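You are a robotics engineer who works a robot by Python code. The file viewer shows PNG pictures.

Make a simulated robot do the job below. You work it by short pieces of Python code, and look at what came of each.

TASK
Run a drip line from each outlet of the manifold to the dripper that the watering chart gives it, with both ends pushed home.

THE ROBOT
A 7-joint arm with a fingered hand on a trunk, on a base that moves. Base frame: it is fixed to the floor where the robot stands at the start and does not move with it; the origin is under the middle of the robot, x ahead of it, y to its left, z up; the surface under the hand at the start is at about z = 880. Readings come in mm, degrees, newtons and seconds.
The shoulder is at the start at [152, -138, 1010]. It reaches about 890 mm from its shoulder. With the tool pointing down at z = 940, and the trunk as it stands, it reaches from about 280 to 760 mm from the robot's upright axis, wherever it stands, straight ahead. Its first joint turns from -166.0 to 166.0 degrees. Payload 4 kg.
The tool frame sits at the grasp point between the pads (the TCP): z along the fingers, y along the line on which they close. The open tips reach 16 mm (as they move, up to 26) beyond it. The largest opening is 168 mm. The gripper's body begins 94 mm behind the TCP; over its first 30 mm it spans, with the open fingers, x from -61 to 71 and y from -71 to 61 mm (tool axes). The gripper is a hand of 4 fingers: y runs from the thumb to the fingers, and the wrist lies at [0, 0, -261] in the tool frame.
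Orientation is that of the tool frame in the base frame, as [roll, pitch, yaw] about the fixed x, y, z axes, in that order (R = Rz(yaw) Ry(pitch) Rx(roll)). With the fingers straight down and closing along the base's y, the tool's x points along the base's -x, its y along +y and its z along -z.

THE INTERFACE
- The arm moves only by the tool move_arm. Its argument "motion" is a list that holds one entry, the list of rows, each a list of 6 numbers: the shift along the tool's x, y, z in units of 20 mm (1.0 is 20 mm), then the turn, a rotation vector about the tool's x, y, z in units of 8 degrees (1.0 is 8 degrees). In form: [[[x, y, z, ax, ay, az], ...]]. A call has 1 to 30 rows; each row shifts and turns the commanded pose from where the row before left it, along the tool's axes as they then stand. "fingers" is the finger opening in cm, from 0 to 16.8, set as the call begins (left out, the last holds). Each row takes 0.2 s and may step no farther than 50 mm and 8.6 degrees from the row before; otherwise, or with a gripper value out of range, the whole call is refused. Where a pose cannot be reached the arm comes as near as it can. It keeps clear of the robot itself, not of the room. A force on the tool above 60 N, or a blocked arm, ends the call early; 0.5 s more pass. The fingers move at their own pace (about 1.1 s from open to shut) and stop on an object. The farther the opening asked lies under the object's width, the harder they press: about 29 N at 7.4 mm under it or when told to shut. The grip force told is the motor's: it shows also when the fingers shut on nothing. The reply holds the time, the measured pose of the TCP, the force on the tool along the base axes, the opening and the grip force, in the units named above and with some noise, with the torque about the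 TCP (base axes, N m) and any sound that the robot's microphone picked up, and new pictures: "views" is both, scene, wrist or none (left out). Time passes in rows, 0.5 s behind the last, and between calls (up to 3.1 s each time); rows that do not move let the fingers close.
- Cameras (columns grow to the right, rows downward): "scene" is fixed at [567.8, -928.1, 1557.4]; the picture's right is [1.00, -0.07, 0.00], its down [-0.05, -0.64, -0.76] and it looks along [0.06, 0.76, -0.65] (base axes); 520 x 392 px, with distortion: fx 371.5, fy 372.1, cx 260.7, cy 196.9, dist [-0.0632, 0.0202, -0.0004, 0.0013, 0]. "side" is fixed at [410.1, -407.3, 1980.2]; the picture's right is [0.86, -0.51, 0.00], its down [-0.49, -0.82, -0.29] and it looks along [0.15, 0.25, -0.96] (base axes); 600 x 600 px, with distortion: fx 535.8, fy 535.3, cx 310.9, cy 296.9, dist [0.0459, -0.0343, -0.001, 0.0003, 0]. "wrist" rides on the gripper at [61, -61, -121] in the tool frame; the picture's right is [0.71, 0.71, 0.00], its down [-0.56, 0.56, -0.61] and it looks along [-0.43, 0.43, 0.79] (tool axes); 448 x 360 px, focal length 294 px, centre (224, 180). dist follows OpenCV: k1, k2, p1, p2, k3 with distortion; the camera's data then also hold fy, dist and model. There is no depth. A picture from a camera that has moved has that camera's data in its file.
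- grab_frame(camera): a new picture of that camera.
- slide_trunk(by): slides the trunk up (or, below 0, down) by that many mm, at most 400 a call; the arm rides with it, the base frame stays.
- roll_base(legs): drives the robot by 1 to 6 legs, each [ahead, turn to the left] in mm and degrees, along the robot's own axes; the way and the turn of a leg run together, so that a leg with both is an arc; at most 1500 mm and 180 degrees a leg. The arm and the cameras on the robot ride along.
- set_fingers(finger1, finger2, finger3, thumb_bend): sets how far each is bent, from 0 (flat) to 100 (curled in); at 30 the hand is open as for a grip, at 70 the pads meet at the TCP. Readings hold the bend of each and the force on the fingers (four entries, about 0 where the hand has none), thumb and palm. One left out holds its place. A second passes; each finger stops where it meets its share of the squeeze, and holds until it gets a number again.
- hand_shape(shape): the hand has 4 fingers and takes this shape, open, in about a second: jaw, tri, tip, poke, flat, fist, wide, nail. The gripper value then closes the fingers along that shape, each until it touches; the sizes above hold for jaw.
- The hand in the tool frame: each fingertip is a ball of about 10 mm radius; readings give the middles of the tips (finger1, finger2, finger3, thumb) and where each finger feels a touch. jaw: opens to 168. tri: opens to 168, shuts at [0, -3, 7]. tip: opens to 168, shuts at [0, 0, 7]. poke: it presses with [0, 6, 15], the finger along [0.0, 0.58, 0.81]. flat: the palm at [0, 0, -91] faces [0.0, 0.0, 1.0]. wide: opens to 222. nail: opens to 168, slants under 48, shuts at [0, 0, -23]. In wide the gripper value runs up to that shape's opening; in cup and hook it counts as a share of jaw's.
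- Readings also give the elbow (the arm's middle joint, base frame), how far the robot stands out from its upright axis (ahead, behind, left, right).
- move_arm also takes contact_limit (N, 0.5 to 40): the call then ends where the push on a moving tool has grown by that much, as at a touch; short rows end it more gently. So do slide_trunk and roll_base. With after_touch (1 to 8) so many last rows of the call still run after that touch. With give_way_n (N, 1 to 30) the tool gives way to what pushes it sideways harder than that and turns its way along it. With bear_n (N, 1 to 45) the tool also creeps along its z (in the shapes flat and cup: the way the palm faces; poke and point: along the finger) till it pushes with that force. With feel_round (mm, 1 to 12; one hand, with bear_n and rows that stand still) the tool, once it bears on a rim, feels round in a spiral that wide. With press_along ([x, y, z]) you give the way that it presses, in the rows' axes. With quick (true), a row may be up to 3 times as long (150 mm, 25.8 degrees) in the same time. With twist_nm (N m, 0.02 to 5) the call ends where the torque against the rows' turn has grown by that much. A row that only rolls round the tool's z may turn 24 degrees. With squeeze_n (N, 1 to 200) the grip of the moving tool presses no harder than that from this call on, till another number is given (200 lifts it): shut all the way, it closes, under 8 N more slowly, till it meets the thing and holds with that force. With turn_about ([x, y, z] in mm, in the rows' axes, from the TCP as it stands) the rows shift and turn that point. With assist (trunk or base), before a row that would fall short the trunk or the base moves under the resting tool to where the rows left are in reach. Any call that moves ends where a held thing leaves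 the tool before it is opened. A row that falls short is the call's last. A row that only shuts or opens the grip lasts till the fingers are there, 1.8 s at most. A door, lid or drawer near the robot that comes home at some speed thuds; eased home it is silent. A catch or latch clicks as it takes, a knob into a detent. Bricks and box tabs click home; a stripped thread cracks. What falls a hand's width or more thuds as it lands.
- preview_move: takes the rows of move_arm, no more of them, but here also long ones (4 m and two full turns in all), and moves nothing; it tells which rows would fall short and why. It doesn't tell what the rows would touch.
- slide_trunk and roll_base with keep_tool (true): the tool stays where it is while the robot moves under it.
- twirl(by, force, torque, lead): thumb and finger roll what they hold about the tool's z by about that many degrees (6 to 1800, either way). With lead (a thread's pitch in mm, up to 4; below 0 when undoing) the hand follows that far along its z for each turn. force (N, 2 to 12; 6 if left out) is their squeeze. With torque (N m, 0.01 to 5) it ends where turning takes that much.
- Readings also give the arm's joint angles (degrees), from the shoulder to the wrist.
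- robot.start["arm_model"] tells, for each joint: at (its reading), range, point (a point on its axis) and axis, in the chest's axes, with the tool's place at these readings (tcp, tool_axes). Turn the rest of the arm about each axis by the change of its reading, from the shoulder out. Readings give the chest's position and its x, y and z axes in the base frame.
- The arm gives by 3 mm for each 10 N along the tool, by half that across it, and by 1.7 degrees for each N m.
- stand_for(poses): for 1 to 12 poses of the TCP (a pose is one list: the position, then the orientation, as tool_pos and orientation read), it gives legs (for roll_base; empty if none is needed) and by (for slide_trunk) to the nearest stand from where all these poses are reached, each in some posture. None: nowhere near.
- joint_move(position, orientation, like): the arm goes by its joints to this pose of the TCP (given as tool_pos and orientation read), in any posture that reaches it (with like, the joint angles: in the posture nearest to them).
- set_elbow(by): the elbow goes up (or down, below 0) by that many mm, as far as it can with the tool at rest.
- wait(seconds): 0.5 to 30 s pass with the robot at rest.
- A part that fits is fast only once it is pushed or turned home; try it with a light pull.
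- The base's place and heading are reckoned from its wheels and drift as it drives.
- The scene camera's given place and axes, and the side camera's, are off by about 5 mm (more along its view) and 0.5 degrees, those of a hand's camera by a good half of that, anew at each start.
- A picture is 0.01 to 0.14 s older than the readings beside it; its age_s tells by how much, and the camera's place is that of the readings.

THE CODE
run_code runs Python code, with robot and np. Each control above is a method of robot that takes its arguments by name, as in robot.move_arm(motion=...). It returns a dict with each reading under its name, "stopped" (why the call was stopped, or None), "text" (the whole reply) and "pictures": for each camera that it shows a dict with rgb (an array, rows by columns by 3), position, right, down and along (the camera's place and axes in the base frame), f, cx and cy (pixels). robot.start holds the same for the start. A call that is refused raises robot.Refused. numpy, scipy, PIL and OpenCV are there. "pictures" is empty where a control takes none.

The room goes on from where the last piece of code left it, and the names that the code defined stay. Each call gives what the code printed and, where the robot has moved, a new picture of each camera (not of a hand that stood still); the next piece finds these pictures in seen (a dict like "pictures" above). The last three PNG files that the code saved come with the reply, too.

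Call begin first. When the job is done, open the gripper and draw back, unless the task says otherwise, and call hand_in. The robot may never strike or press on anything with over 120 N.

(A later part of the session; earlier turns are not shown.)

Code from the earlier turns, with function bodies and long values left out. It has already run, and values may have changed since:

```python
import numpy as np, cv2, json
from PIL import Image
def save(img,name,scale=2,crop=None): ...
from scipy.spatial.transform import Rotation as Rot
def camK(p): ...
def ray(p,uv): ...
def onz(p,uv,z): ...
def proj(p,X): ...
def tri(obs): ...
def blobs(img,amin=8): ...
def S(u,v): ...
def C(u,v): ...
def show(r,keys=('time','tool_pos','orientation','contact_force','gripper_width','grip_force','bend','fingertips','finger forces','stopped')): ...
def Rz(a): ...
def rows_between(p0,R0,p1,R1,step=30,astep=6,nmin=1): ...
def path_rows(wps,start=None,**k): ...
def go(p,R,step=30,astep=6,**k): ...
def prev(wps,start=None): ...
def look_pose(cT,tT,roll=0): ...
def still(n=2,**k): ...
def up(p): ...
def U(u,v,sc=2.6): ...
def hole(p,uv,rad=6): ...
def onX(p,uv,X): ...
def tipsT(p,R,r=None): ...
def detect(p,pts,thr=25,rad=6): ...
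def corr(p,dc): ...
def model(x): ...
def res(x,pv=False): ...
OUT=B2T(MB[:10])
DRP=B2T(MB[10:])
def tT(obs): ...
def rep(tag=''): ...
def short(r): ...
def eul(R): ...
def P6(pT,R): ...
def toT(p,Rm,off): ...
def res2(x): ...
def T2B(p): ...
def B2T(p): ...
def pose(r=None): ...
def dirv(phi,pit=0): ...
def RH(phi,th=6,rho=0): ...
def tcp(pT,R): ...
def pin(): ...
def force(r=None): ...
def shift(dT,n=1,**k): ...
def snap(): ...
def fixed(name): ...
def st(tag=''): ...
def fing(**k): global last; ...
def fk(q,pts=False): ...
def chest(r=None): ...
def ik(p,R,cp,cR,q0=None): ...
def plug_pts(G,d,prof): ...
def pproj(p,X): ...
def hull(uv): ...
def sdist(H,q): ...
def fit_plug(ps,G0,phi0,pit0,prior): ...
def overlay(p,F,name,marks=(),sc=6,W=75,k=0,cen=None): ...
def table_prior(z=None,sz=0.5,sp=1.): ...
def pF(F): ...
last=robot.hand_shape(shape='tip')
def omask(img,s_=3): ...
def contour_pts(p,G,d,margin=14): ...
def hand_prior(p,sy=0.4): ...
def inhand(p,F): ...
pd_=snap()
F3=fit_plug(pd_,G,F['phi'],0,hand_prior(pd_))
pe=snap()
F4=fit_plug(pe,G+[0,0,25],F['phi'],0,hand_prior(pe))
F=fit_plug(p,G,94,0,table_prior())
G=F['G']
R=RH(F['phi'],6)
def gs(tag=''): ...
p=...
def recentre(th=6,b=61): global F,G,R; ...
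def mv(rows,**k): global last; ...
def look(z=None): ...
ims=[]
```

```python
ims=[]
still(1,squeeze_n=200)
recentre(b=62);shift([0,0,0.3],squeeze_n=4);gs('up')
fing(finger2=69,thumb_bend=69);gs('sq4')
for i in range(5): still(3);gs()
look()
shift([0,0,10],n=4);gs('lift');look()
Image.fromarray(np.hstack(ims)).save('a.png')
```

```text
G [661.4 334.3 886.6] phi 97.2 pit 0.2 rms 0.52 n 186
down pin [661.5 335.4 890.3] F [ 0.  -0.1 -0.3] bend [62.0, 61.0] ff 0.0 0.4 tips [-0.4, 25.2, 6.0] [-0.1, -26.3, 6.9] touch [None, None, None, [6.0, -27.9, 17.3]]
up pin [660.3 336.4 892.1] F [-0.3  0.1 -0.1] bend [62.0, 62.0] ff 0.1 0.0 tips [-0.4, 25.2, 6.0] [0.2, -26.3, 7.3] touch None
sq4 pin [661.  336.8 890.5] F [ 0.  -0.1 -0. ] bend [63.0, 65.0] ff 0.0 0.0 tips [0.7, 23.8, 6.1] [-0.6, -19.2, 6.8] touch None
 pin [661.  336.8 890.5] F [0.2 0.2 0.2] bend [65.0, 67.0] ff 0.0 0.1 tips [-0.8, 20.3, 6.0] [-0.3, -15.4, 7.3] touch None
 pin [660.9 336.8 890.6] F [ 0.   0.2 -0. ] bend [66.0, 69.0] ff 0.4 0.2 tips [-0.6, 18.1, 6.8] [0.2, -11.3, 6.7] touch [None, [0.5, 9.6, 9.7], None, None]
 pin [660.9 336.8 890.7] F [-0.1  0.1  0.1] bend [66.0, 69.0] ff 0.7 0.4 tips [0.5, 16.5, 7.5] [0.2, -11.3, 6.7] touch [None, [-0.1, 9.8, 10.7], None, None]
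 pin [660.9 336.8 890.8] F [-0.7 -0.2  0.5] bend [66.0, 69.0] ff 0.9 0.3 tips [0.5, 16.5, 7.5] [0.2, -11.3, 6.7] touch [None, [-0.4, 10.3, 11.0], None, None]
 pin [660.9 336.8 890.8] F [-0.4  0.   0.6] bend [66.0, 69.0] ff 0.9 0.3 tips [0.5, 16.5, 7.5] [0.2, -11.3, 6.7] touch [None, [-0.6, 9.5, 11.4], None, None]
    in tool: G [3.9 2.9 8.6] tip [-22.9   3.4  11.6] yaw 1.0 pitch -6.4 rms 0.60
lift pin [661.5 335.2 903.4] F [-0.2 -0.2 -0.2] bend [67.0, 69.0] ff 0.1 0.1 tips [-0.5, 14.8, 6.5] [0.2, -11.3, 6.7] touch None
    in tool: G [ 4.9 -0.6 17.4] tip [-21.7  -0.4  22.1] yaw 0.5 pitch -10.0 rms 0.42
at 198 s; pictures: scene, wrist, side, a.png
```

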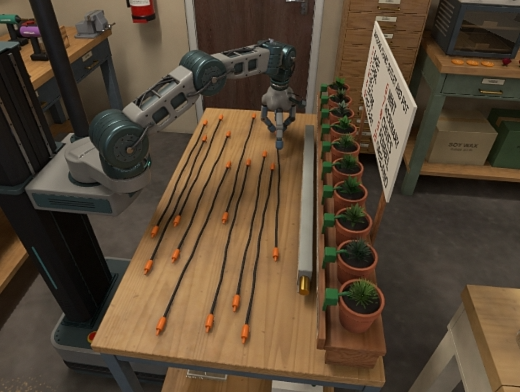

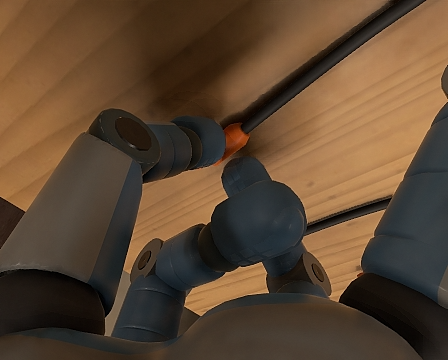

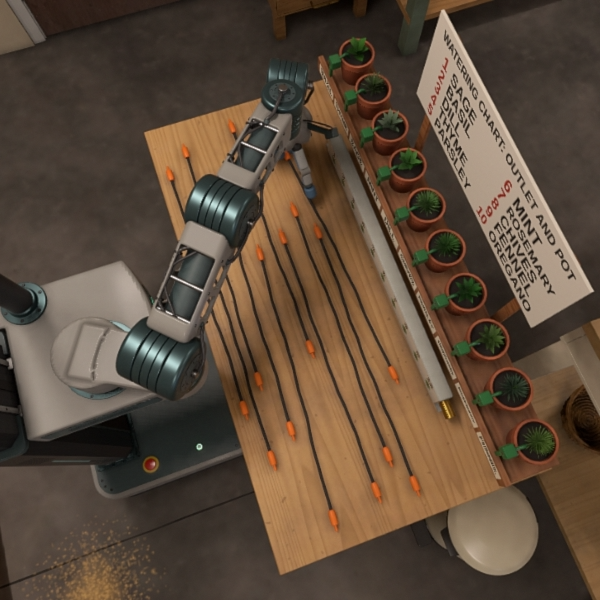

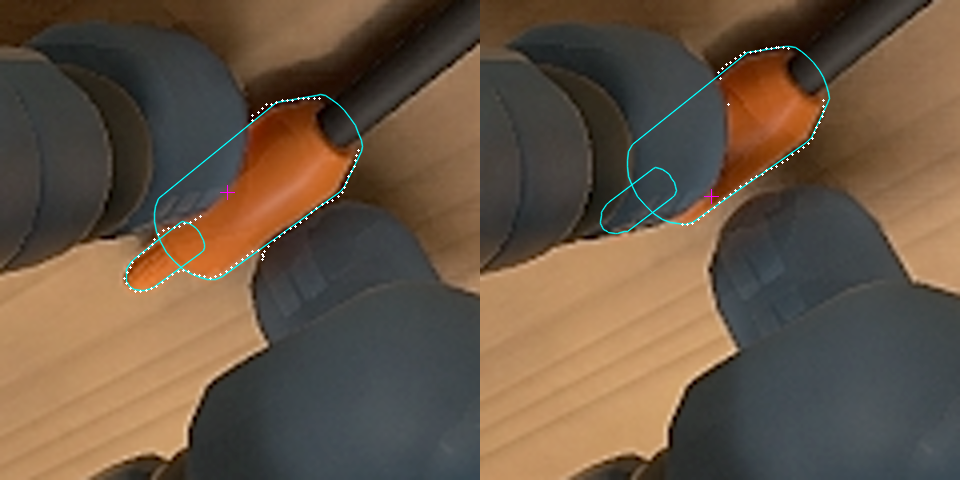

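```python
ims=[]
still(1,squeeze_n=200)
fing(finger2=58,thumb_bend=58);shift([0,0,45],n=3)
last=robot.hand_shape(shape='tip');still(6,fingers=4.0);print(last['bend'],last['fingertips'])
p=snap();F=fit_plug(p,G,F['phi'],0,table_prior());pF(F);G=F['G'];R=RH(F['phi'],2)
go(tcp([G[0],G[1],897],R),R,step=15)
shift([0,0,-9],n=9,contact_limit=1.5);gs('down')
shift([0,0,0.3])
still(4,fingers=0,squeeze_n=10);gs('shut');print(last['gripper_width'],last['grip_force'])
still(4);gs();look()
shift([0,0,10],n=4);gs('lift');look()
Image.fromarray(np.hstack(ims)).save('a.png')
```

```text
[5.0, 60.0, 5.0, 61.0] [[124.0, -0.2, -13.6], [0.7, 29.9, 6.6], [-124.0, -0.1, -12.9], [0.4, -29.0, 6.8]]
G [660.5 334.1 886.5] phi 98.6 pit -0.1 rms 0.39 n 162
down pin [659.6 335.1 889.8] F [-0.2 -0.   1.3] bend [60.0, 61.0] ff 0.2 0.8 tips [0.4, 29.2, 6.8] [0.4, -29.0, 6.8] touch [None, None, None, [6.3, -31.6, 17.9]]
shut pin [660.  335.1 891.2] F [0.2 0.3 1.1] bend [67.0, 70.0] ff 2.5 4.1 tips [0.1, 16.6, 8.0] [0.8, -12.7, 8.3] touch [None, [1.2, 8.4, 11.8], None, [0.7, -5.4, 12.4]]
2.8 5.3
 pin [659.5 335.1 890.9] F [0.  0.  1.6] bend [70.0, 74.0] ff 2.0 2.1 tips [0.3, 9.3, 4.6] [0.1, -7.1, 4.1] touch [None, [0.0, 5.8, 7.2], None, [-0.1, -3.3, 7.2]]
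    in tool: G [ 1.7  1.  12.9] tip [-22.    0.8  25.9] yaw -0.6 pitch -28.8 rms 0.76
STOPPED: stopped in row 4: the held thing left the tool; the commanded pose is now the measured one
lift pin [659.5 333.8 900.4] F [1.  0.2 1.8] bend [71.0, 70.0] ff 0.0 0.1 tips [0.2, 7.8, 5.4] [0.2, -5.3, 5.8] touch None
    in tool: G [ 1.   0.4 13.3] tip [-24.6   0.2   4.8] yaw -0.3 pitch 18.5 rms 0.71
at 213 s; pictures: scene, wrist, side, a.png
```

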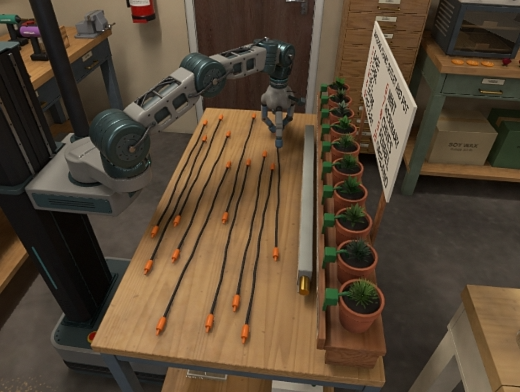

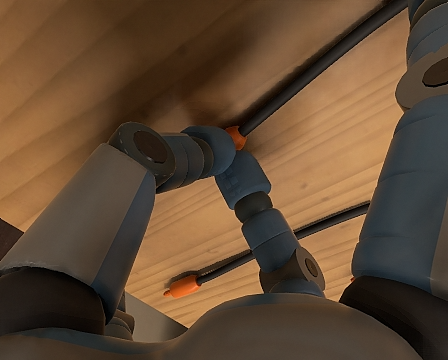

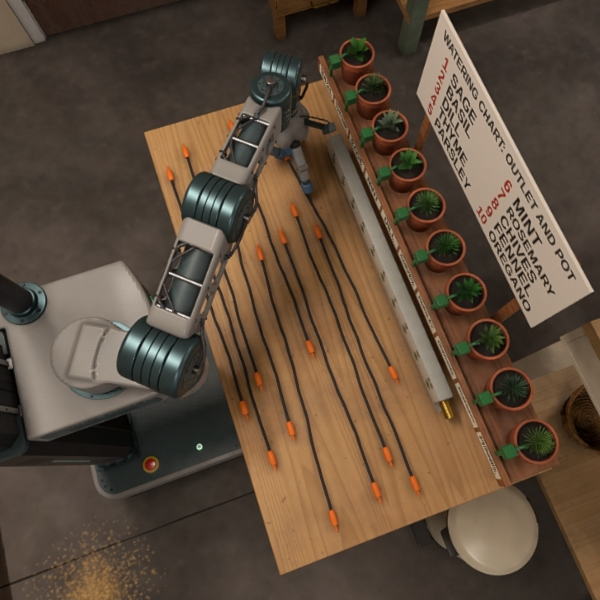

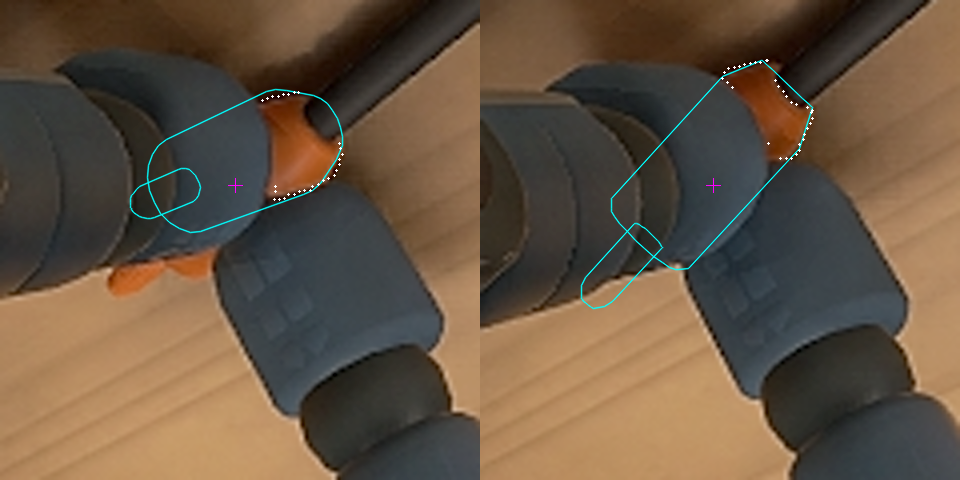

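```python
ims=[]
still(3,fingers=4,squeeze_n=200);shift([0,0,50],n=3)
last=robot.hand_shape(shape='nail');still(6,fingers=2.8);print(last['bend'],last['fingertips'])
p=snap();F=fit_plug(p,G,F['phi'],0,table_prior());pF(F);G=F['G'];R=RH(F['phi'],0)
go(np.array([G[0],G[1],888]),R,step=15)
shift([0,0,-30],n=15,contact_limit=3);print(last['text'])
p=snap();save(p['rgb'],'a.png',2.6)
```

```text
[4.0, 71.0, 4.0, 47.0] [[124.8, 0.3, -12.7], [0.5, 23.0, -23.2], [-124.4, 0.3, -13.0], [-0.4, -22.6, -24.1]]
G [659.9 333.8 886.5] phi 98.6 pit -0.1 rms 0.39 n 162
time: 223.9
tool_pos: [710.4, 202.3, 878.7]
orientation: [179.9, -0.7, -92.4]
contact_force: [0.0, -0.1, 1.2]
moment: [-0.09, -0.01, -0.01]
gripper_width: 27.6
grip_force: 0.0
shape: nail
bend: [4.0, 71.0, 4.0, 47.0]
finger forces: [0.0, 0.0, 0.1, 0.1, 0.1, 0.0]
fingertips: [[125.4, -0.1, -14.0], [0.5, 23.0, -23.2], [-124.4, 0.3, -13.0], [-0.4, -22.6, -24.1]]
joint angles: [27.3, -77.5, 65.5, 35.0, 2.5, 80.0, -141.0]
elbow: [488.2, 27.0, 1156.1]
joints allow a turn about the tool's z of: [360.0, -30.0]
trunk travel left (down, up): [-564.0, 26.0]
robot x, y, heading: [101.4, -18.8, -11.1]
stands out: [650.0, 263.0, 473.0, 267.0]
chest position: [100.9, -19.0, 1081.8]
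chest axes: [[0.9813, -0.1927, 0.0], [0.1927, 0.9813, -0.0001], [0.0, 0.0001, 1.0]]
stopped in row 7: the force on the tool changed by as much as was asked; the commanded pose now lies on the row's line, as far along as the tool got
at 225 s; pictures: scene, wrist, side, a.png
```

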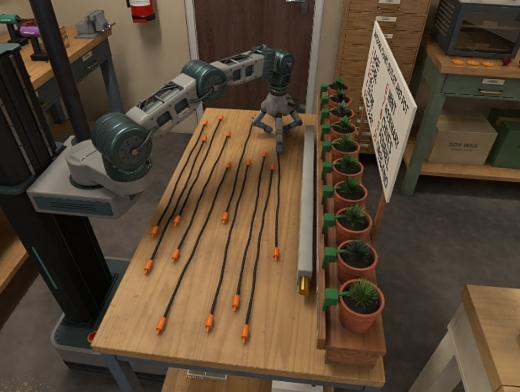

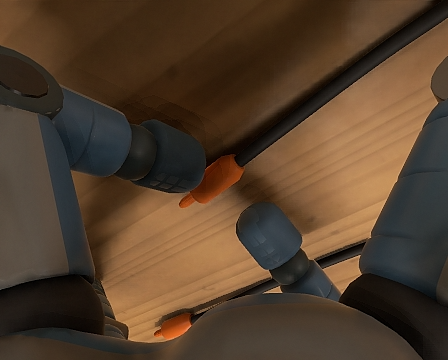

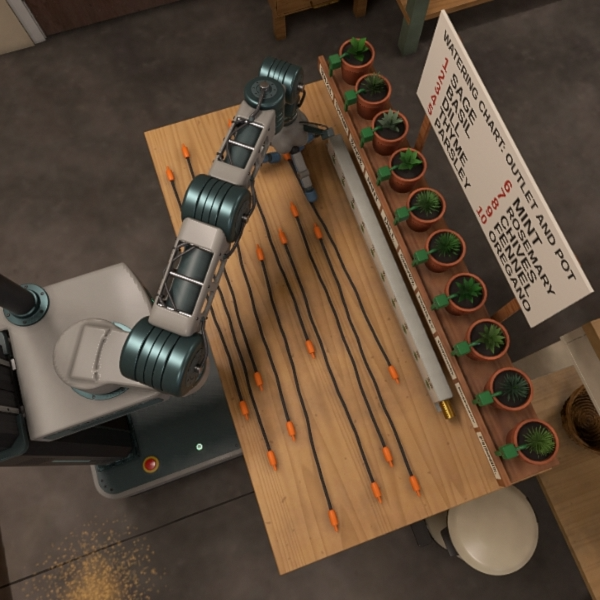

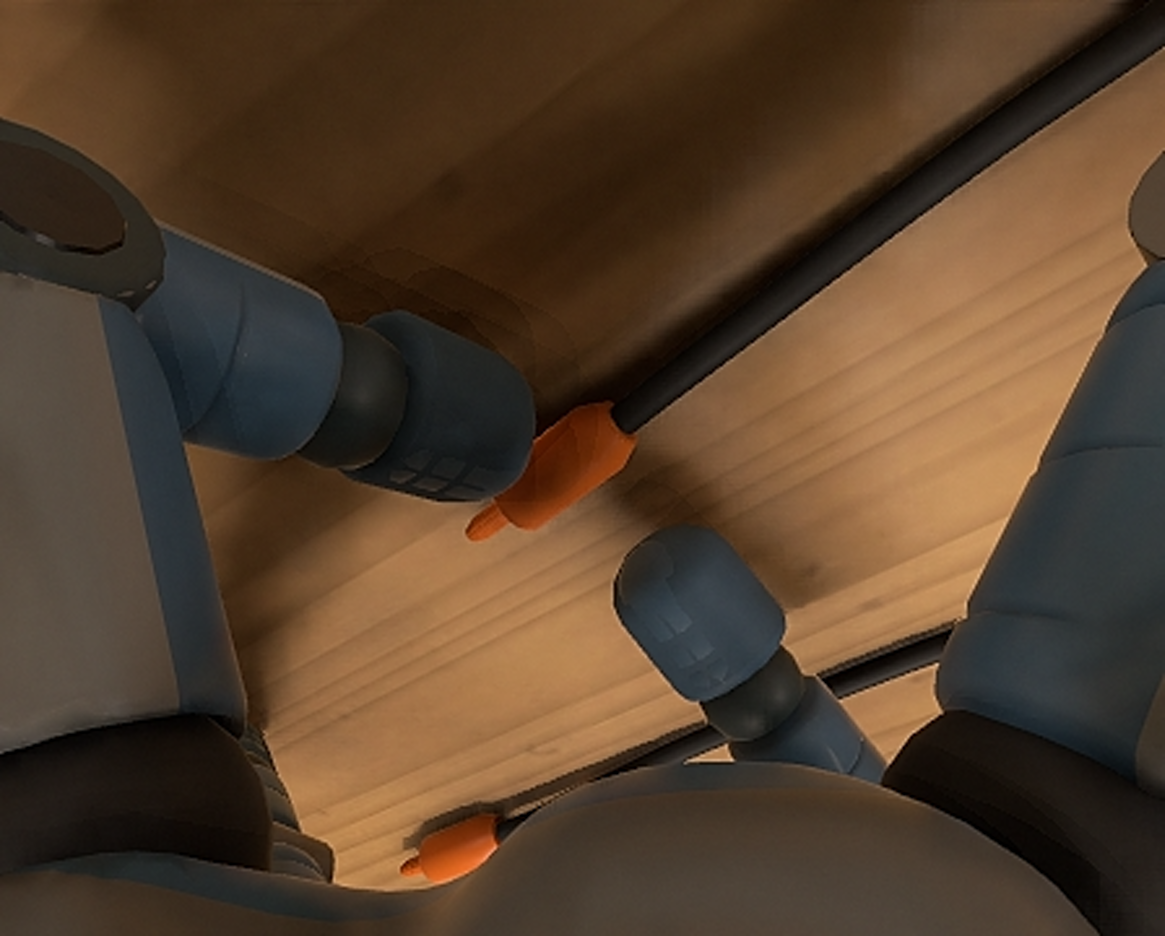

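```python
shift([0,0,70],n=4)
for i in range(2): fing(finger1=0,thumb_bend=0,finger2=55,finger3=55)
print(last['bend'],last['fingertips'])
RH0=RH
def RH(phi,th=8,rho=0): return RH0(phi,th,rho)@Rz(np.radians(45))
PIN=np.array([-12,12,7.])
EE=np.array([-1,1,0])/2**.5;NN=np.array([1,1,0])/2**.5
def en(v): v=np.array(v,float);return np.array([v@EE,v@NN,v[2]])
def gs(tag=''):
    t=last['fingertips'];tc=last.get('touch')
    print(tag,'pin',pin(),'F',force(),'bend',last['bend'][1:3],'ff',last['finger forces'][1:3],'tips',en(t[1]),en(t[2]),'touch',[None if (c is None) else np.round(en(c),1).tolist() for c in tc] if tc else None)
R=RH(F['phi'],8)
go(tcp([G[0],G[1],925],R),R,step=15);st()
p=snap();F=fit_plug(p,G,F['phi'],0,table_prior());pF(F);G=F['G'];R=RH(F['phi'],8)
go(tcp([G[0],G[1],897],R),R,step=15)
shift([0,0,-10],n=10,contact_limit=1.5);gs('down')
p=snap();save(p['rgb'],'a.png',2.6)
```

```text
[0.0, 58.0, 48.0, 5.0] [[125.6, 0.3, -14.8], [0.6, 36.1, 4.0], [-54.1, 0.5, 11.8], [0.0, -122.4, -11.0]]
 pin [662.4 336.1 934.1] F [ 3.7  3.3 11.5] bend [0.0, 55.0, 55.0, 4.0] ff [0.1, 0.0, 0.1, 0.0, 11.8, 0.1] j [28, -72, 49, 56, -13, 69, -89] chest 1088.2  
G [659.9 336.4 886.5] phi 97.7 pit 0.1 rms 0.33 n 165
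down pin [647.1 343.8 926. ] F [-7.1  4.8  9.5] bend [55.0, 55.0] ff [0.0, 0.1] tips [29.2 28.2  6.6] [ 29.2 -29.1   7. ] touch [None, None, None, [-87.2, -88.2, -4.8]]
at 234 s; pictures: scene, wrist, side, a.png
```

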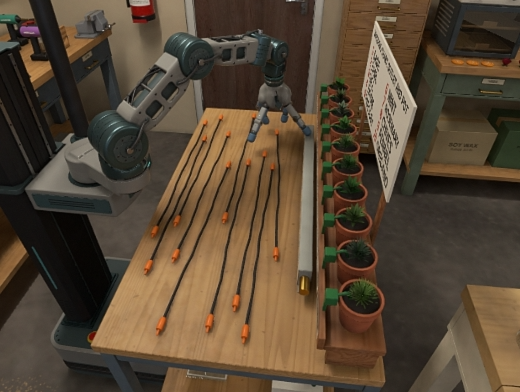

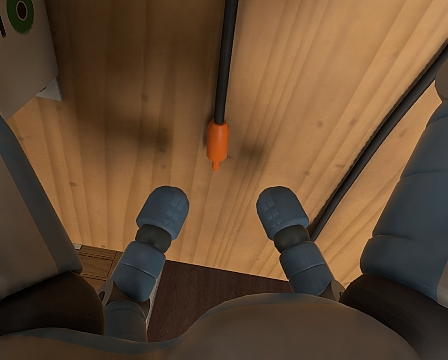

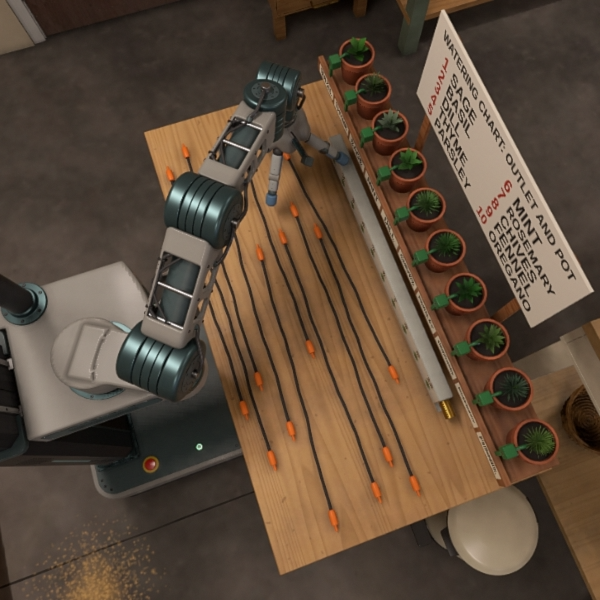

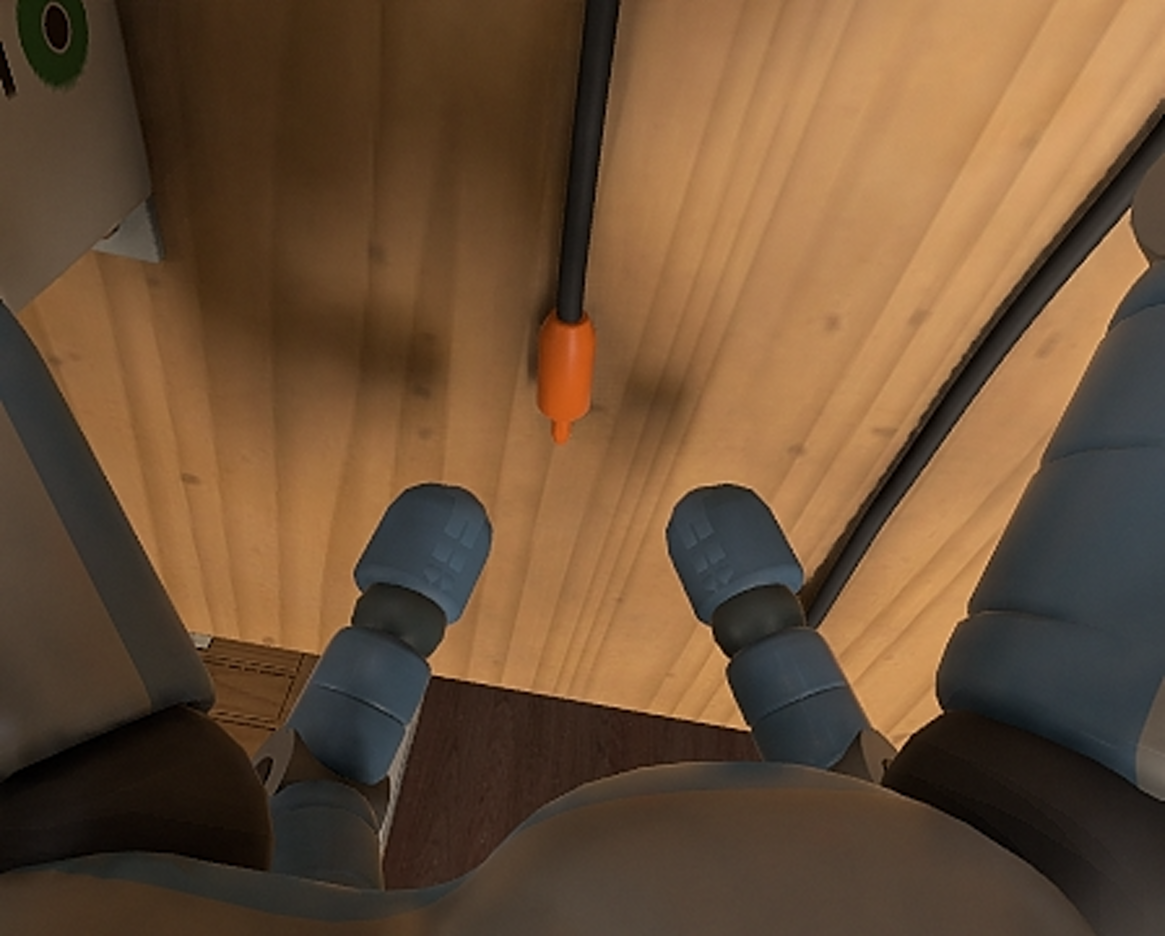

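```python
shift([-10,0,45],n=3);st()
BT=np.array([[0,128,-17],[9,120,-9],[19,108,-1],[30,93,7],[40,73,8],[50,52,8],[60,31,7],[70,10,7],[79,-7,-8],[89,-20,-29],[100,-24,-53]],float)
FAX=np.array([[1,0,0],[0,1,0],[-1,0,0],[0,-1,0]],float)
def hand_spheres(bends):
    S_=[];names=[]
    for k,b in enumerate(bends):
        t=np.array([np.interp(b,BT[:,0],BT[:,1]),np.interp(b,BT[:,0],BT[:,2])]);B_=np.array([44,-103.]);v=t-B_;L=np.linalg.norm(v)
        h=np.sqrt(max(61**2-(L/2)**2,0));K=B_+v/2+h*np.array([v[1],-v[0]])/L
        for a,b_,r_ in ((B_,K,13),(K,t,11)):
            for u in np.linspace(0,1,7):
                q=a+(b_-a)*u;S_.append(np.r_[FAX[k]*q[0]+[0,0,q[1]],r_]);names.append(['f1','f2','f3','th'][k])
        S_.append(np.r_[FAX[k]*40+[0,0,-122],22]);names.append('palm')
    for z,r_ in ((-125,38),(-160,42),(-200,45),(-261,62)): S_.append([0,0,z,r_]);names.append('wrist')
    S_.append([66,-66,-130,24]);names.append('cam')
    return np.array(S_),names
BOX={'manifold':([753.7,-302,870],[787,318,937]),'inlet':([756,-345,870],[785,-302,922]),'flange':([753,318,870],[787,340,885]),'rail':([790,-478,946],[915,497,984]),
     'table':([361,-490,840],[925,510,879.5]),'pots':([820,-462,960],[905,480,1024]),'chart':([903,-250,1080],[925,265,1292])}
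for i in range(10): BOX['drp%d'%(i+1)]=(DRP[i]+[0,-11,-40],DRP[i]+[50,11,14])
BN=list(BOX);BLO=np.array([BOX[k][0] for k in BN],float);BHI=np.array([BOX[k][1] for k in BN],float)
def clearance(p,R,bends=None,skip_table_tips=True):
    S_,names=hand_spheres(last['bend'] if bends is None else bends)
    C_=S_[:,:3]@R.T+p
    dd=np.maximum(BLO[None]-C_[:,None],C_[:,None]-BHI[None])
    D=np.linalg.norm(np.maximum(dd,0),axis=2)+np.minimum(dd.max(2),0)-S_[:,3:]
    if skip_table_tips:
        for i,n_ in enumerate(names):
            if n_ in('f2','f3'): D[i,BN.index('table')]+=20
    i,j=np.unravel_index(D.argmin(),D.shape);return round(float(D[i,j]),1),names[i],BN[j]
def path_clear(wps,bends=None,start=None):
    p,R=start or pose();worst=(999,)
    for p1,R1 in wps:
        rv=Rot.from_matrix(R.T@R1).as_rotvec();n=int(max(2,np.linalg.norm(p1-p)/8,np.degrees(np.linalg.norm(rv))/3))
        for u in np.linspace(0,1,n+1)[1:]:
            c=clearance(p+(p1-p)*u,R@Rot.from_rotvec(rv*u).as_matrix(),bends)
            if c[0]<worst[0]:worst=c
        p,R=p1,R1
    return worst
def run(wps,step=30,astep=6,minc=4,check=True,**k):
    "wps: (pinch point, R)"
    w=[(tcp(a,b),b) for a,b in wps];c=path_clear(w)
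    if c[0]<minc: raise RuntimeError('clearance %s'%(c,))
    rows=path_rows(w,step=step,astep=astep)
    if check:
        pr=robot.preview_move(motion=[rows if len(rows)<=30 else path_rows(w,step=150,astep=25)])
        if 'every row' not in pr['text']: raise RuntimeError(pr['text'][:400])
    return mv(rows,**k)
for th in (6,10,14):
    R=RH(0,th);print(th,[clearance(tcp(OUT[1]+[12-sg,0,0],R),R,[0,63,63,0]) for sg in (27,30,33)],clearance(tcp([600,0,890.5],R),R,[0,63,63,0]),clearance(tcp(DRP[4]+[-15,0,0],R),R,[0,63,63,0]))
R=RH(97.7,8);print(clearance(tcp([660,336,890.5],R),R,[0,58,58,0]),clearance(tcp([660,336,890.5],R),R,[0,58,58,100]))
```

```text
pin [642.  340.2 966. ] F [-0.1 -0.2 -0.8] bend [0.0, 55.0, 55.0, 11.0] ff [0.0, 0.0, 0.1, 0.0, 0.1, 0.0] j [30, -77, 45, 57, -12, 71, -89] chest 1090.7  
6 [(-6.2, 'f2', 'manifold'), (-4.3, 'f2', 'manifold'), (-1.8, 'f2', 'manifold')] (12.6, 'f1', 'table') (4.5, 'f2', 'drp5')
10 [(-4.1, 'f2', 'manifold'), (-1.8, 'f2', 'manifold'), (0.8, 'f2', 'manifold')] (5.0, 'th', 'table') (4.9, 'f2', 'drp5')
14 [(-2.0, 'f2', 'manifold'), (0.7, 'f2', 'manifold'), (3.4, 'f2', 'manifold')] (-2.7, 'f1', 'table') (4.9, 'f2', 'drp5')
(-21.7, 'th', 'manifold') (8.8, 'f1', 'table')
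at 235 s; pictures: scene, wrist, side
```

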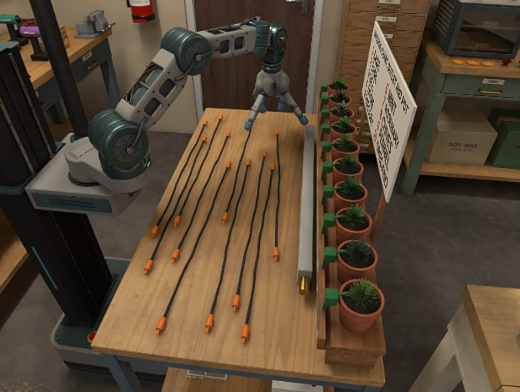

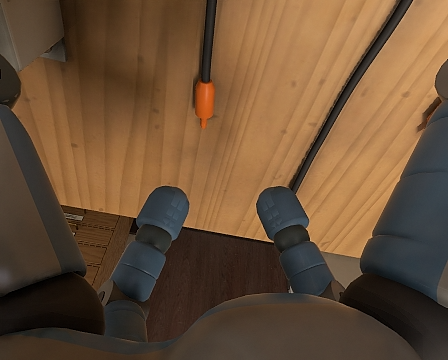

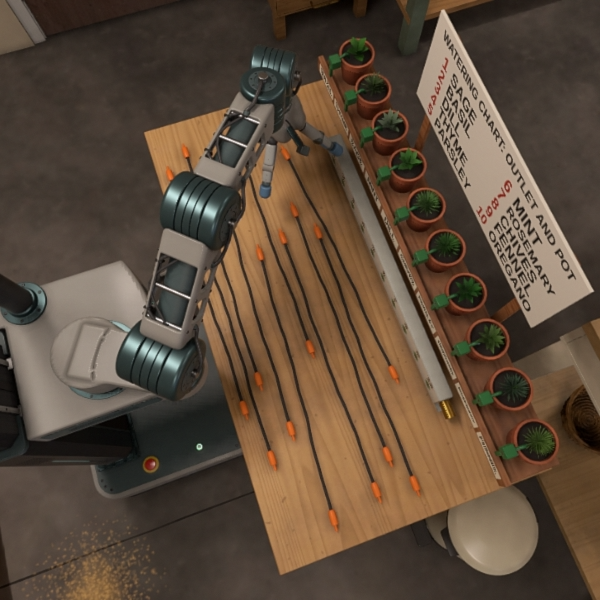

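```python
fing(finger1=0,thumb_bend=0,finger2=57,finger3=57)
G=np.array([560,444,886.5]);R=RH(95,8)
run([(G+[0,0,75],R)]);
p=snap();F=fit_plug(p,G,95,0,table_prior());pF(F);G=F['G'];R=RH(F['phi'],8)
run([(G+[0,0,30],R)],step=15)
p=snap();F=fit_plug(p,G,F['phi'],0,table_prior());pF(F);G=F['G'];R=RH(F['phi'],8)
run([(np.r_[G[:2],896],R)],step=10)
shift([0,0,-10],n=10,contact_limit=1.5);gs('down')
def hand_prior(p,sz=1.5,z0=10):
    tp,R=p['tool']
    def pri_hand(x):
        d=en(R.T@dirv(x[3],x[4]));g=en(R.T@(x[:3]-tp))
        return [(g[2]-z0)/sz,(d[2]+0.14)/0.1]
    return pri_hand
def inhand(p,F):
    tp,R=p['tool'];g=en(R.T@(F['G']-tp));d=en(R.T@F['d'])
    return 'in hand: G %s tip %s yaw %.1f pitch %.1f'%(g,en(R.T@(F['tip']-tp)),np.degrees(np.arctan2(d[1],d[0])),-np.degrees(np.arcsin(d[2])))
def look():
    p=snap();tp,Rr=p['tool'];d=Rr@EE
    Fh=fit_plug(p,tp+Rr@[-12,12,10],np.degrees(np.arctan2(d[1],d[0])),0,hand_prior(p))
    if Fh: print('   ',inhand(p,Fh),'rms %.2f'%Fh['rms'])
    ims.append(overlay(p,Fh,None,marks=[pin()],sc=4,cen=(224,195),W=60));return p,Fh
ims=[];look()
for b in (62,65):
    fing(finger2=b,finger3=b);gs(b);look()
Image.fromarray(np.hstack(ims)).save('a.png')
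```

```text
G [563.1 444.5 886.4] phi 89.8 pit -0.1 rms 0.29 n 150
G [562.7 443.6 886.4] phi 90.2 pit -0.0 rms 0.31 n 162
down pin [562.5 442.6 889.8] F [ 0.6 -0.5  0.2] bend [56.0, 56.0] ff [0.0, 0.0] tips [27.2 28.1  7.2] [ 27.8 -27.6   6.5] touch None
    in hand: G [17.   0.3 10.9] tip [43.8  0.3 13.7] yaw 0.1 pitch -6.1 rms 0.33
62 pin [563.5 444.3 891. ] F [ 0.  -0.2  0.1] bend [62.0, 62.0] ff [0.0, 0.0] tips [19.2 18.7  7. ] [ 18.6 -19.6   7.5] touch None
    in hand: G [13.7  1.6  9.6] tip [40.5 -0.6  7.2] yaw -4.7 pitch 5.0 rms 1.09
65 pin [562.3 442.6 892. ] F [-0.1  0.4  1.1] bend [65.0, 65.0] ff [1.8, 3.7] tips [13.9 13.3  5.8] [ 15.  -13.9   6.8] touch [None, [13.2, 6.0, 7.7], [11.5, -13.1, 13.9], None]
STOPPED: stopped in row 1: the held thing left the tool; the commanded pose is now the measured one
    in hand: G [12.4  0.5  9.9] tip [39.4  0.5 10.5] yaw -0.1 pitch -1.3 rms 0.80
at 247 s; pictures: scene, wrist, side, a.png
```

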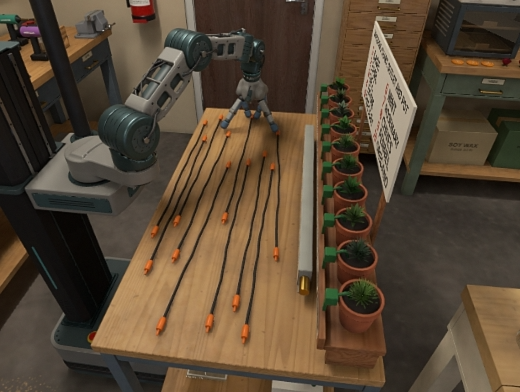

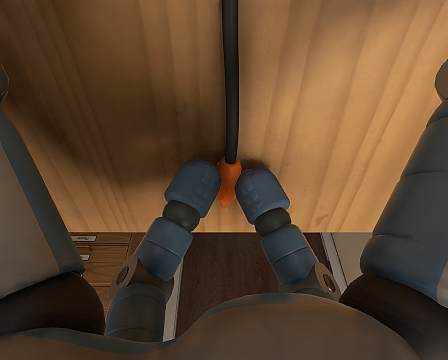

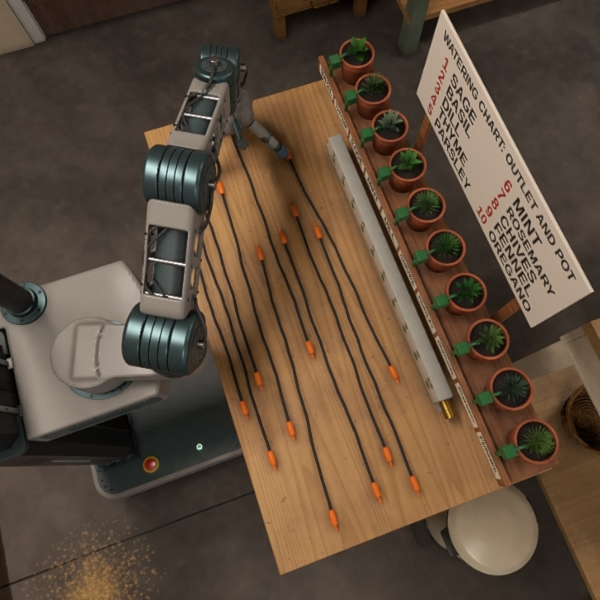

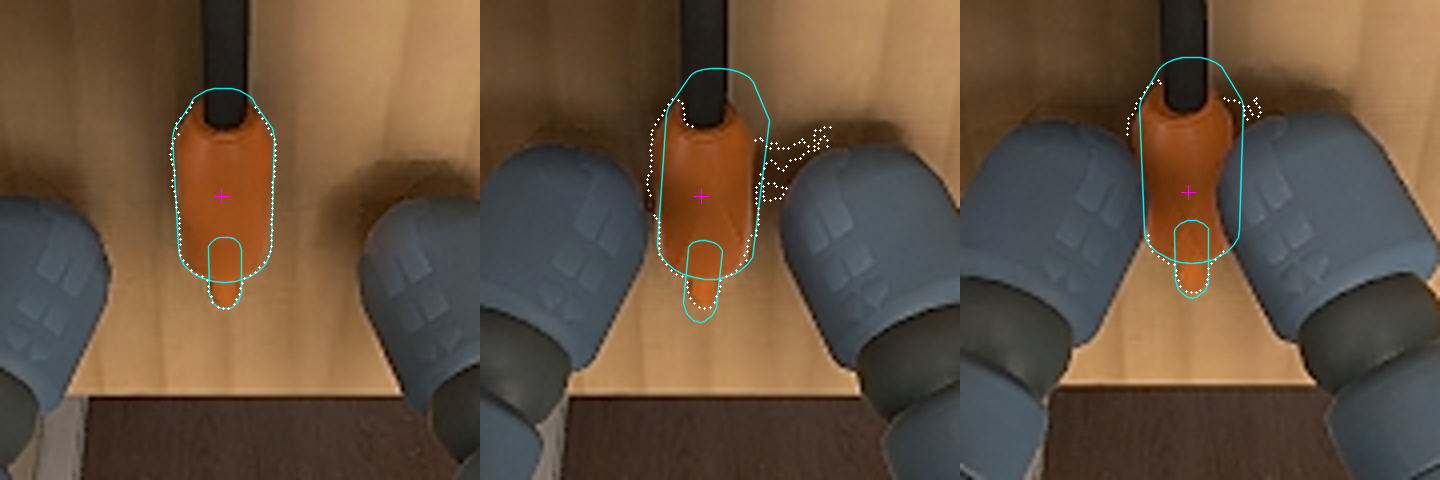

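```python
ims=[];still(2);gs('now')
fing(finger2=66,finger3=66);gs(66);look()
shift([0,0,10],n=5);gs('lift');look()
Image.fromarray(np.hstack(ims)).save('a.png')
```

```text
STOPPED: stopped in row 2: the held thing left the tool; the commanded pose is now the measured one
now pin [561.7 443.7 892.4] F [-0.1  0.   1. ] bend [64.0, 67.0] ff [2.4, 2.2] tips [15.  15.4  6.6] [ 11.9 -11.3   7.4] touch [None, [13.9, 8.8, 9.7], [10.8, -3.5, 9.4], None]
66 pin [561.9 444.  892. ] F [0.2 0.2 1.8] bend [66.0, 65.0] ff [3.1, 1.1] tips [12.9 13.4  6.5] [ 14.4 -13.7   5.9] touch [None, [13.3, 6.2, 10.9], [12.6, -7.5, 11.1], None]
    in hand: G [10.6 -2.9 10.7] tip [37.4 -2.2 13.8] yaw 1.4 pitch -6.6 rms 0.78
STOPPED: stopped in row 5: the held thing left the tool; the commanded pose is now the measured one
lift pin [562.8 443.5 895.7] F [-0.6 -0.1  0.1] bend [66.0, 66.0] ff [0.0, 0.2] tips [13.  12.3  6.8] [ 12.  -12.9   6.3] touch None
    in hand: G [ 8.9 -1.1  9.7] tip [35.1 -5.4  5.3] yaw -9.2 pitch 9.4 rms 0.84
at 252 s; pictures: scene, wrist, side, a.png
```

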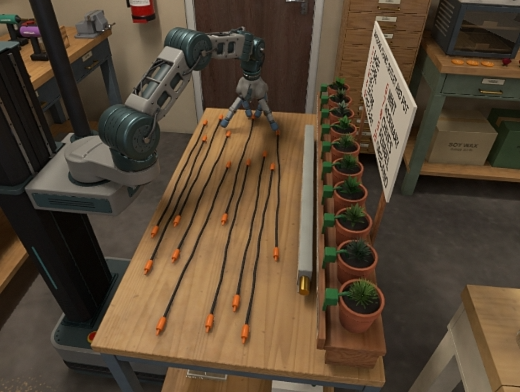

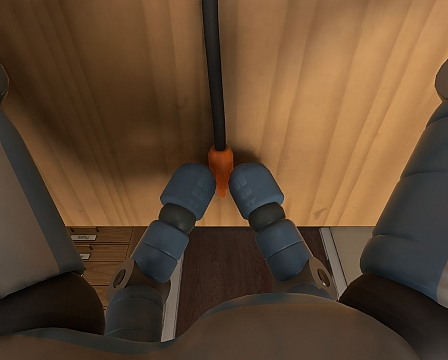

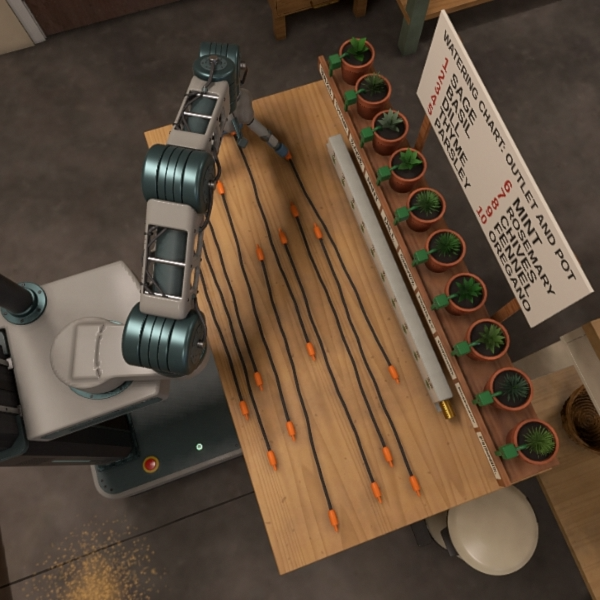

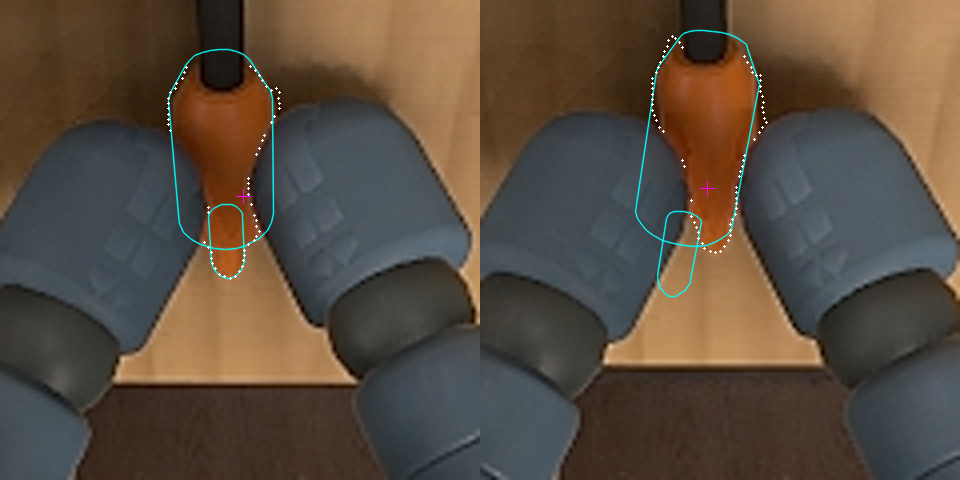

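```python
fing(finger2=57,finger3=57);shift([0,0,50],n=4)
p=snap();F=fit_plug(p,G,90,0,table_prior());pF(F);G=F['G']
R=RH0(F['phi'],-10);NP=np.array([0,0,-23.])
print(short(prev([(G+[0,0,70]-R@NP,R),(G-R@NP,R)])))
go(G+[0,0,75]-R@NP,R,step=15)
last=robot.hand_shape(shape='nail');still(8,fingers=2.6);print(last['bend'],last['fingertips'])
go(np.r_[G[:2],897]-R@NP,R,step=15)
shift([0,0,-11],n=11,contact_limit=3)
def gn(tag=''):
    tp,Rr=pose();print(tag,tp+Rr@NP,'F',force(),'w',last['gripper_width'],last['grip_force'],'ff',last['finger forces'],last['fingertips'][1::2],last.get('touch'))
gn('down');ims=[]
def lk(cen=(224,215)): ims.append(overlay(snap(),None,None,sc=3,cen=cen,W=80))
lk()
still(6,fingers=0,squeeze_n=5,bear_n=3);gn('shut');lk()
shift([0,0,16],n=2);gn('lift');lk()
still(10);gn('hold');lk()
Image.fromarray(np.hstack(ims)).save('a.png')
```

```text
G [563.3 438.  886.4] phi 92.0 pit -0.3 rms 0.34 n 157
every row is in reach
[4.0, 72.0, 5.0, 47.0] [[123.2, 0.6, -13.1], [-0.5, 22.4, -24.6], [-124.3, 0.4, -13.3], [0.3, -22.7, -23.2]]
down [563.4 440.5 890.4] F [-0.6 -0.8  1.2] w 26.3 0.1 ff [0.1, 0.1, 0.0, 0.0, 0.9, 0.0] [[-0.5, 22.4, -24.6], [0.1, -22.5, -23.7]] [None, None, None, [-5.8, -17.5, -12.8]]
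shut [563.6 438.3 888.4] F [ 0.1 -0.4  2.4] w 10.1 5.1 ff [0.1, 3.6, 0.0, 0.0, 4.2, 0.0] [[-0.1, 14.1, -24.3], [0.1, -12.7, -23.8]] [None, [0.2, 7.6, -21.9], None, [-0.3, -6.6, -21.1]]
lift [563.7 437.7 904.2] F [-1.   0.  -0.2] w 9.3 5.1 ff [0.0, 3.4, 0.0, 0.0, 3.3, 0.0] [[-0.1, 14.1, -24.3], [0.1, -12.7, -23.8]] [None, [0.2, 6.7, -22.3], None, [-1.0, -6.6, -20.7]]
hold [563.5 437.5 904.1] F [ 0.1  0.  -0. ] w 9.3 5.5 ff [0.0, 3.4, 0.1, 0.0, 3.3, 0.1] [[-0.1, 14.1, -24.3], [0.1, -12.7, -23.8]] [None, [-1.3, 7.6, -21.9], None, [-0.3, -5.7, -21.4]]
at 272 s; pictures: scene, wrist, side, a.png
```

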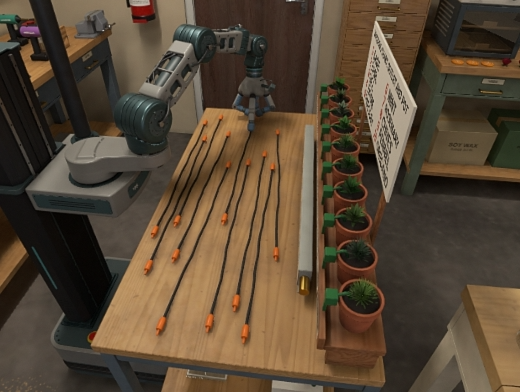

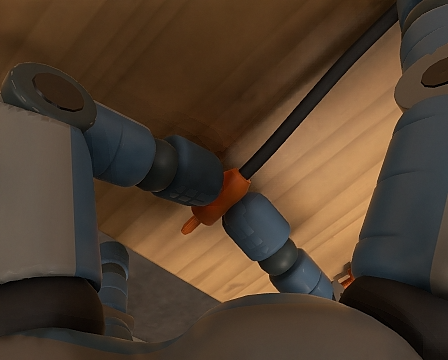

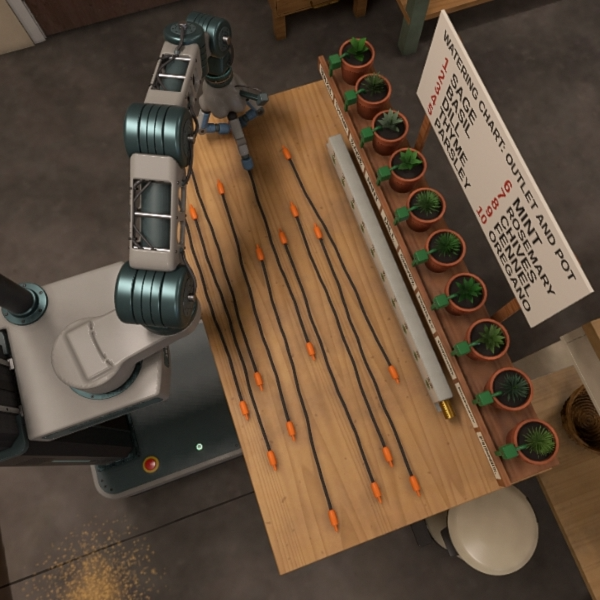

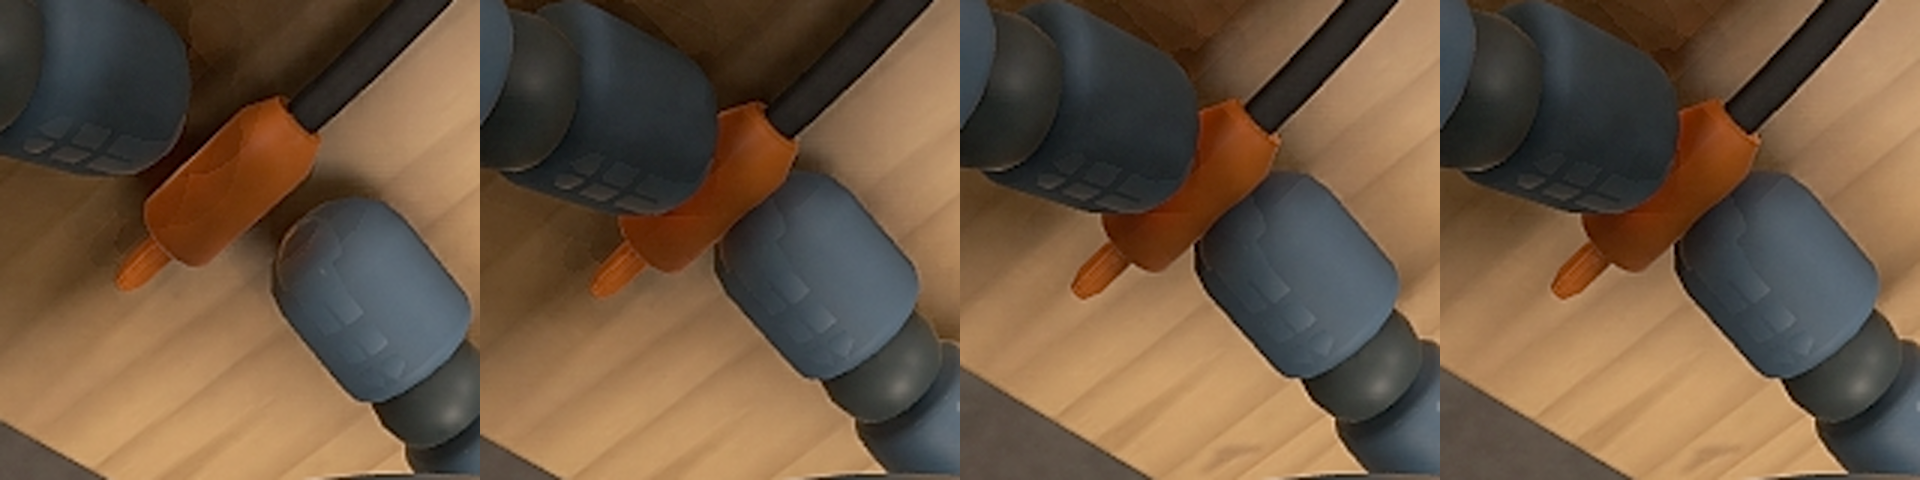

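```python
ims=[]
shift([0,-30,120],n=10);gn('up');lk()
q=fixed('scene');save(q['rgb'],'b.png',6,(190,60,330,200))
still(4,squeeze_n=10);gn('sq10');lk()
fing(finger1=0);gn('f1=0');print(last['bend'],last['fingertips']);lk()
still(10);gn('hold');lk()
Image.fromarray(np.hstack(ims)).save('a.png')
```

```text
STOPPED: stopped in row 6: the held thing left the tool; the commanded pose is now the measured one
up [564.9 428.7 952. ] F [-0.9  0.4 -0.5] w 0.0 3.5 ff [0.0, 0.1, 0.1, 0.0, 0.1, 0.0] [[0.2, 9.5, -22.9], [0.9, -8.0, -22.2]] None
sq10 [564.4 427.4 951.5] F [ 0.  -0.1 -0.3] w 0.0 9.9 ff [0.1, 0.0, 0.1, 0.0, 0.0, 0.0] [[-0.1, 8.9, -24.3], [-0.1, -5.7, -24.3]] None
f1=0 [564.4 427.4 951.5] F [-0.3  0.1  0.1] w 103.0 0.0 ff [0.0, 0.0, 0.1, 0.1, 0.0, 0.1] [[-0.1, 8.9, -24.3], [-0.1, -5.7, -24.3]] None
[11.0, 79.0, 27.0, 60.0] [[117.0, 0.1, -6.9], [-0.1, 8.9, -24.3], [-96.8, 0.1, 6.1], [-0.1, -5.7, -24.3]]
hold [564.4 427.4 951.5] F [0. 0. 0.] w 112.0 0.2 ff [0.0, 0.0, 0.1, 0.0, 0.0, 0.1] [[-0.1, 8.9, -24.3], [-0.1, -5.7, -24.3]] None
at 280 s; pictures: scene, wrist, side, b.png, a.png
```

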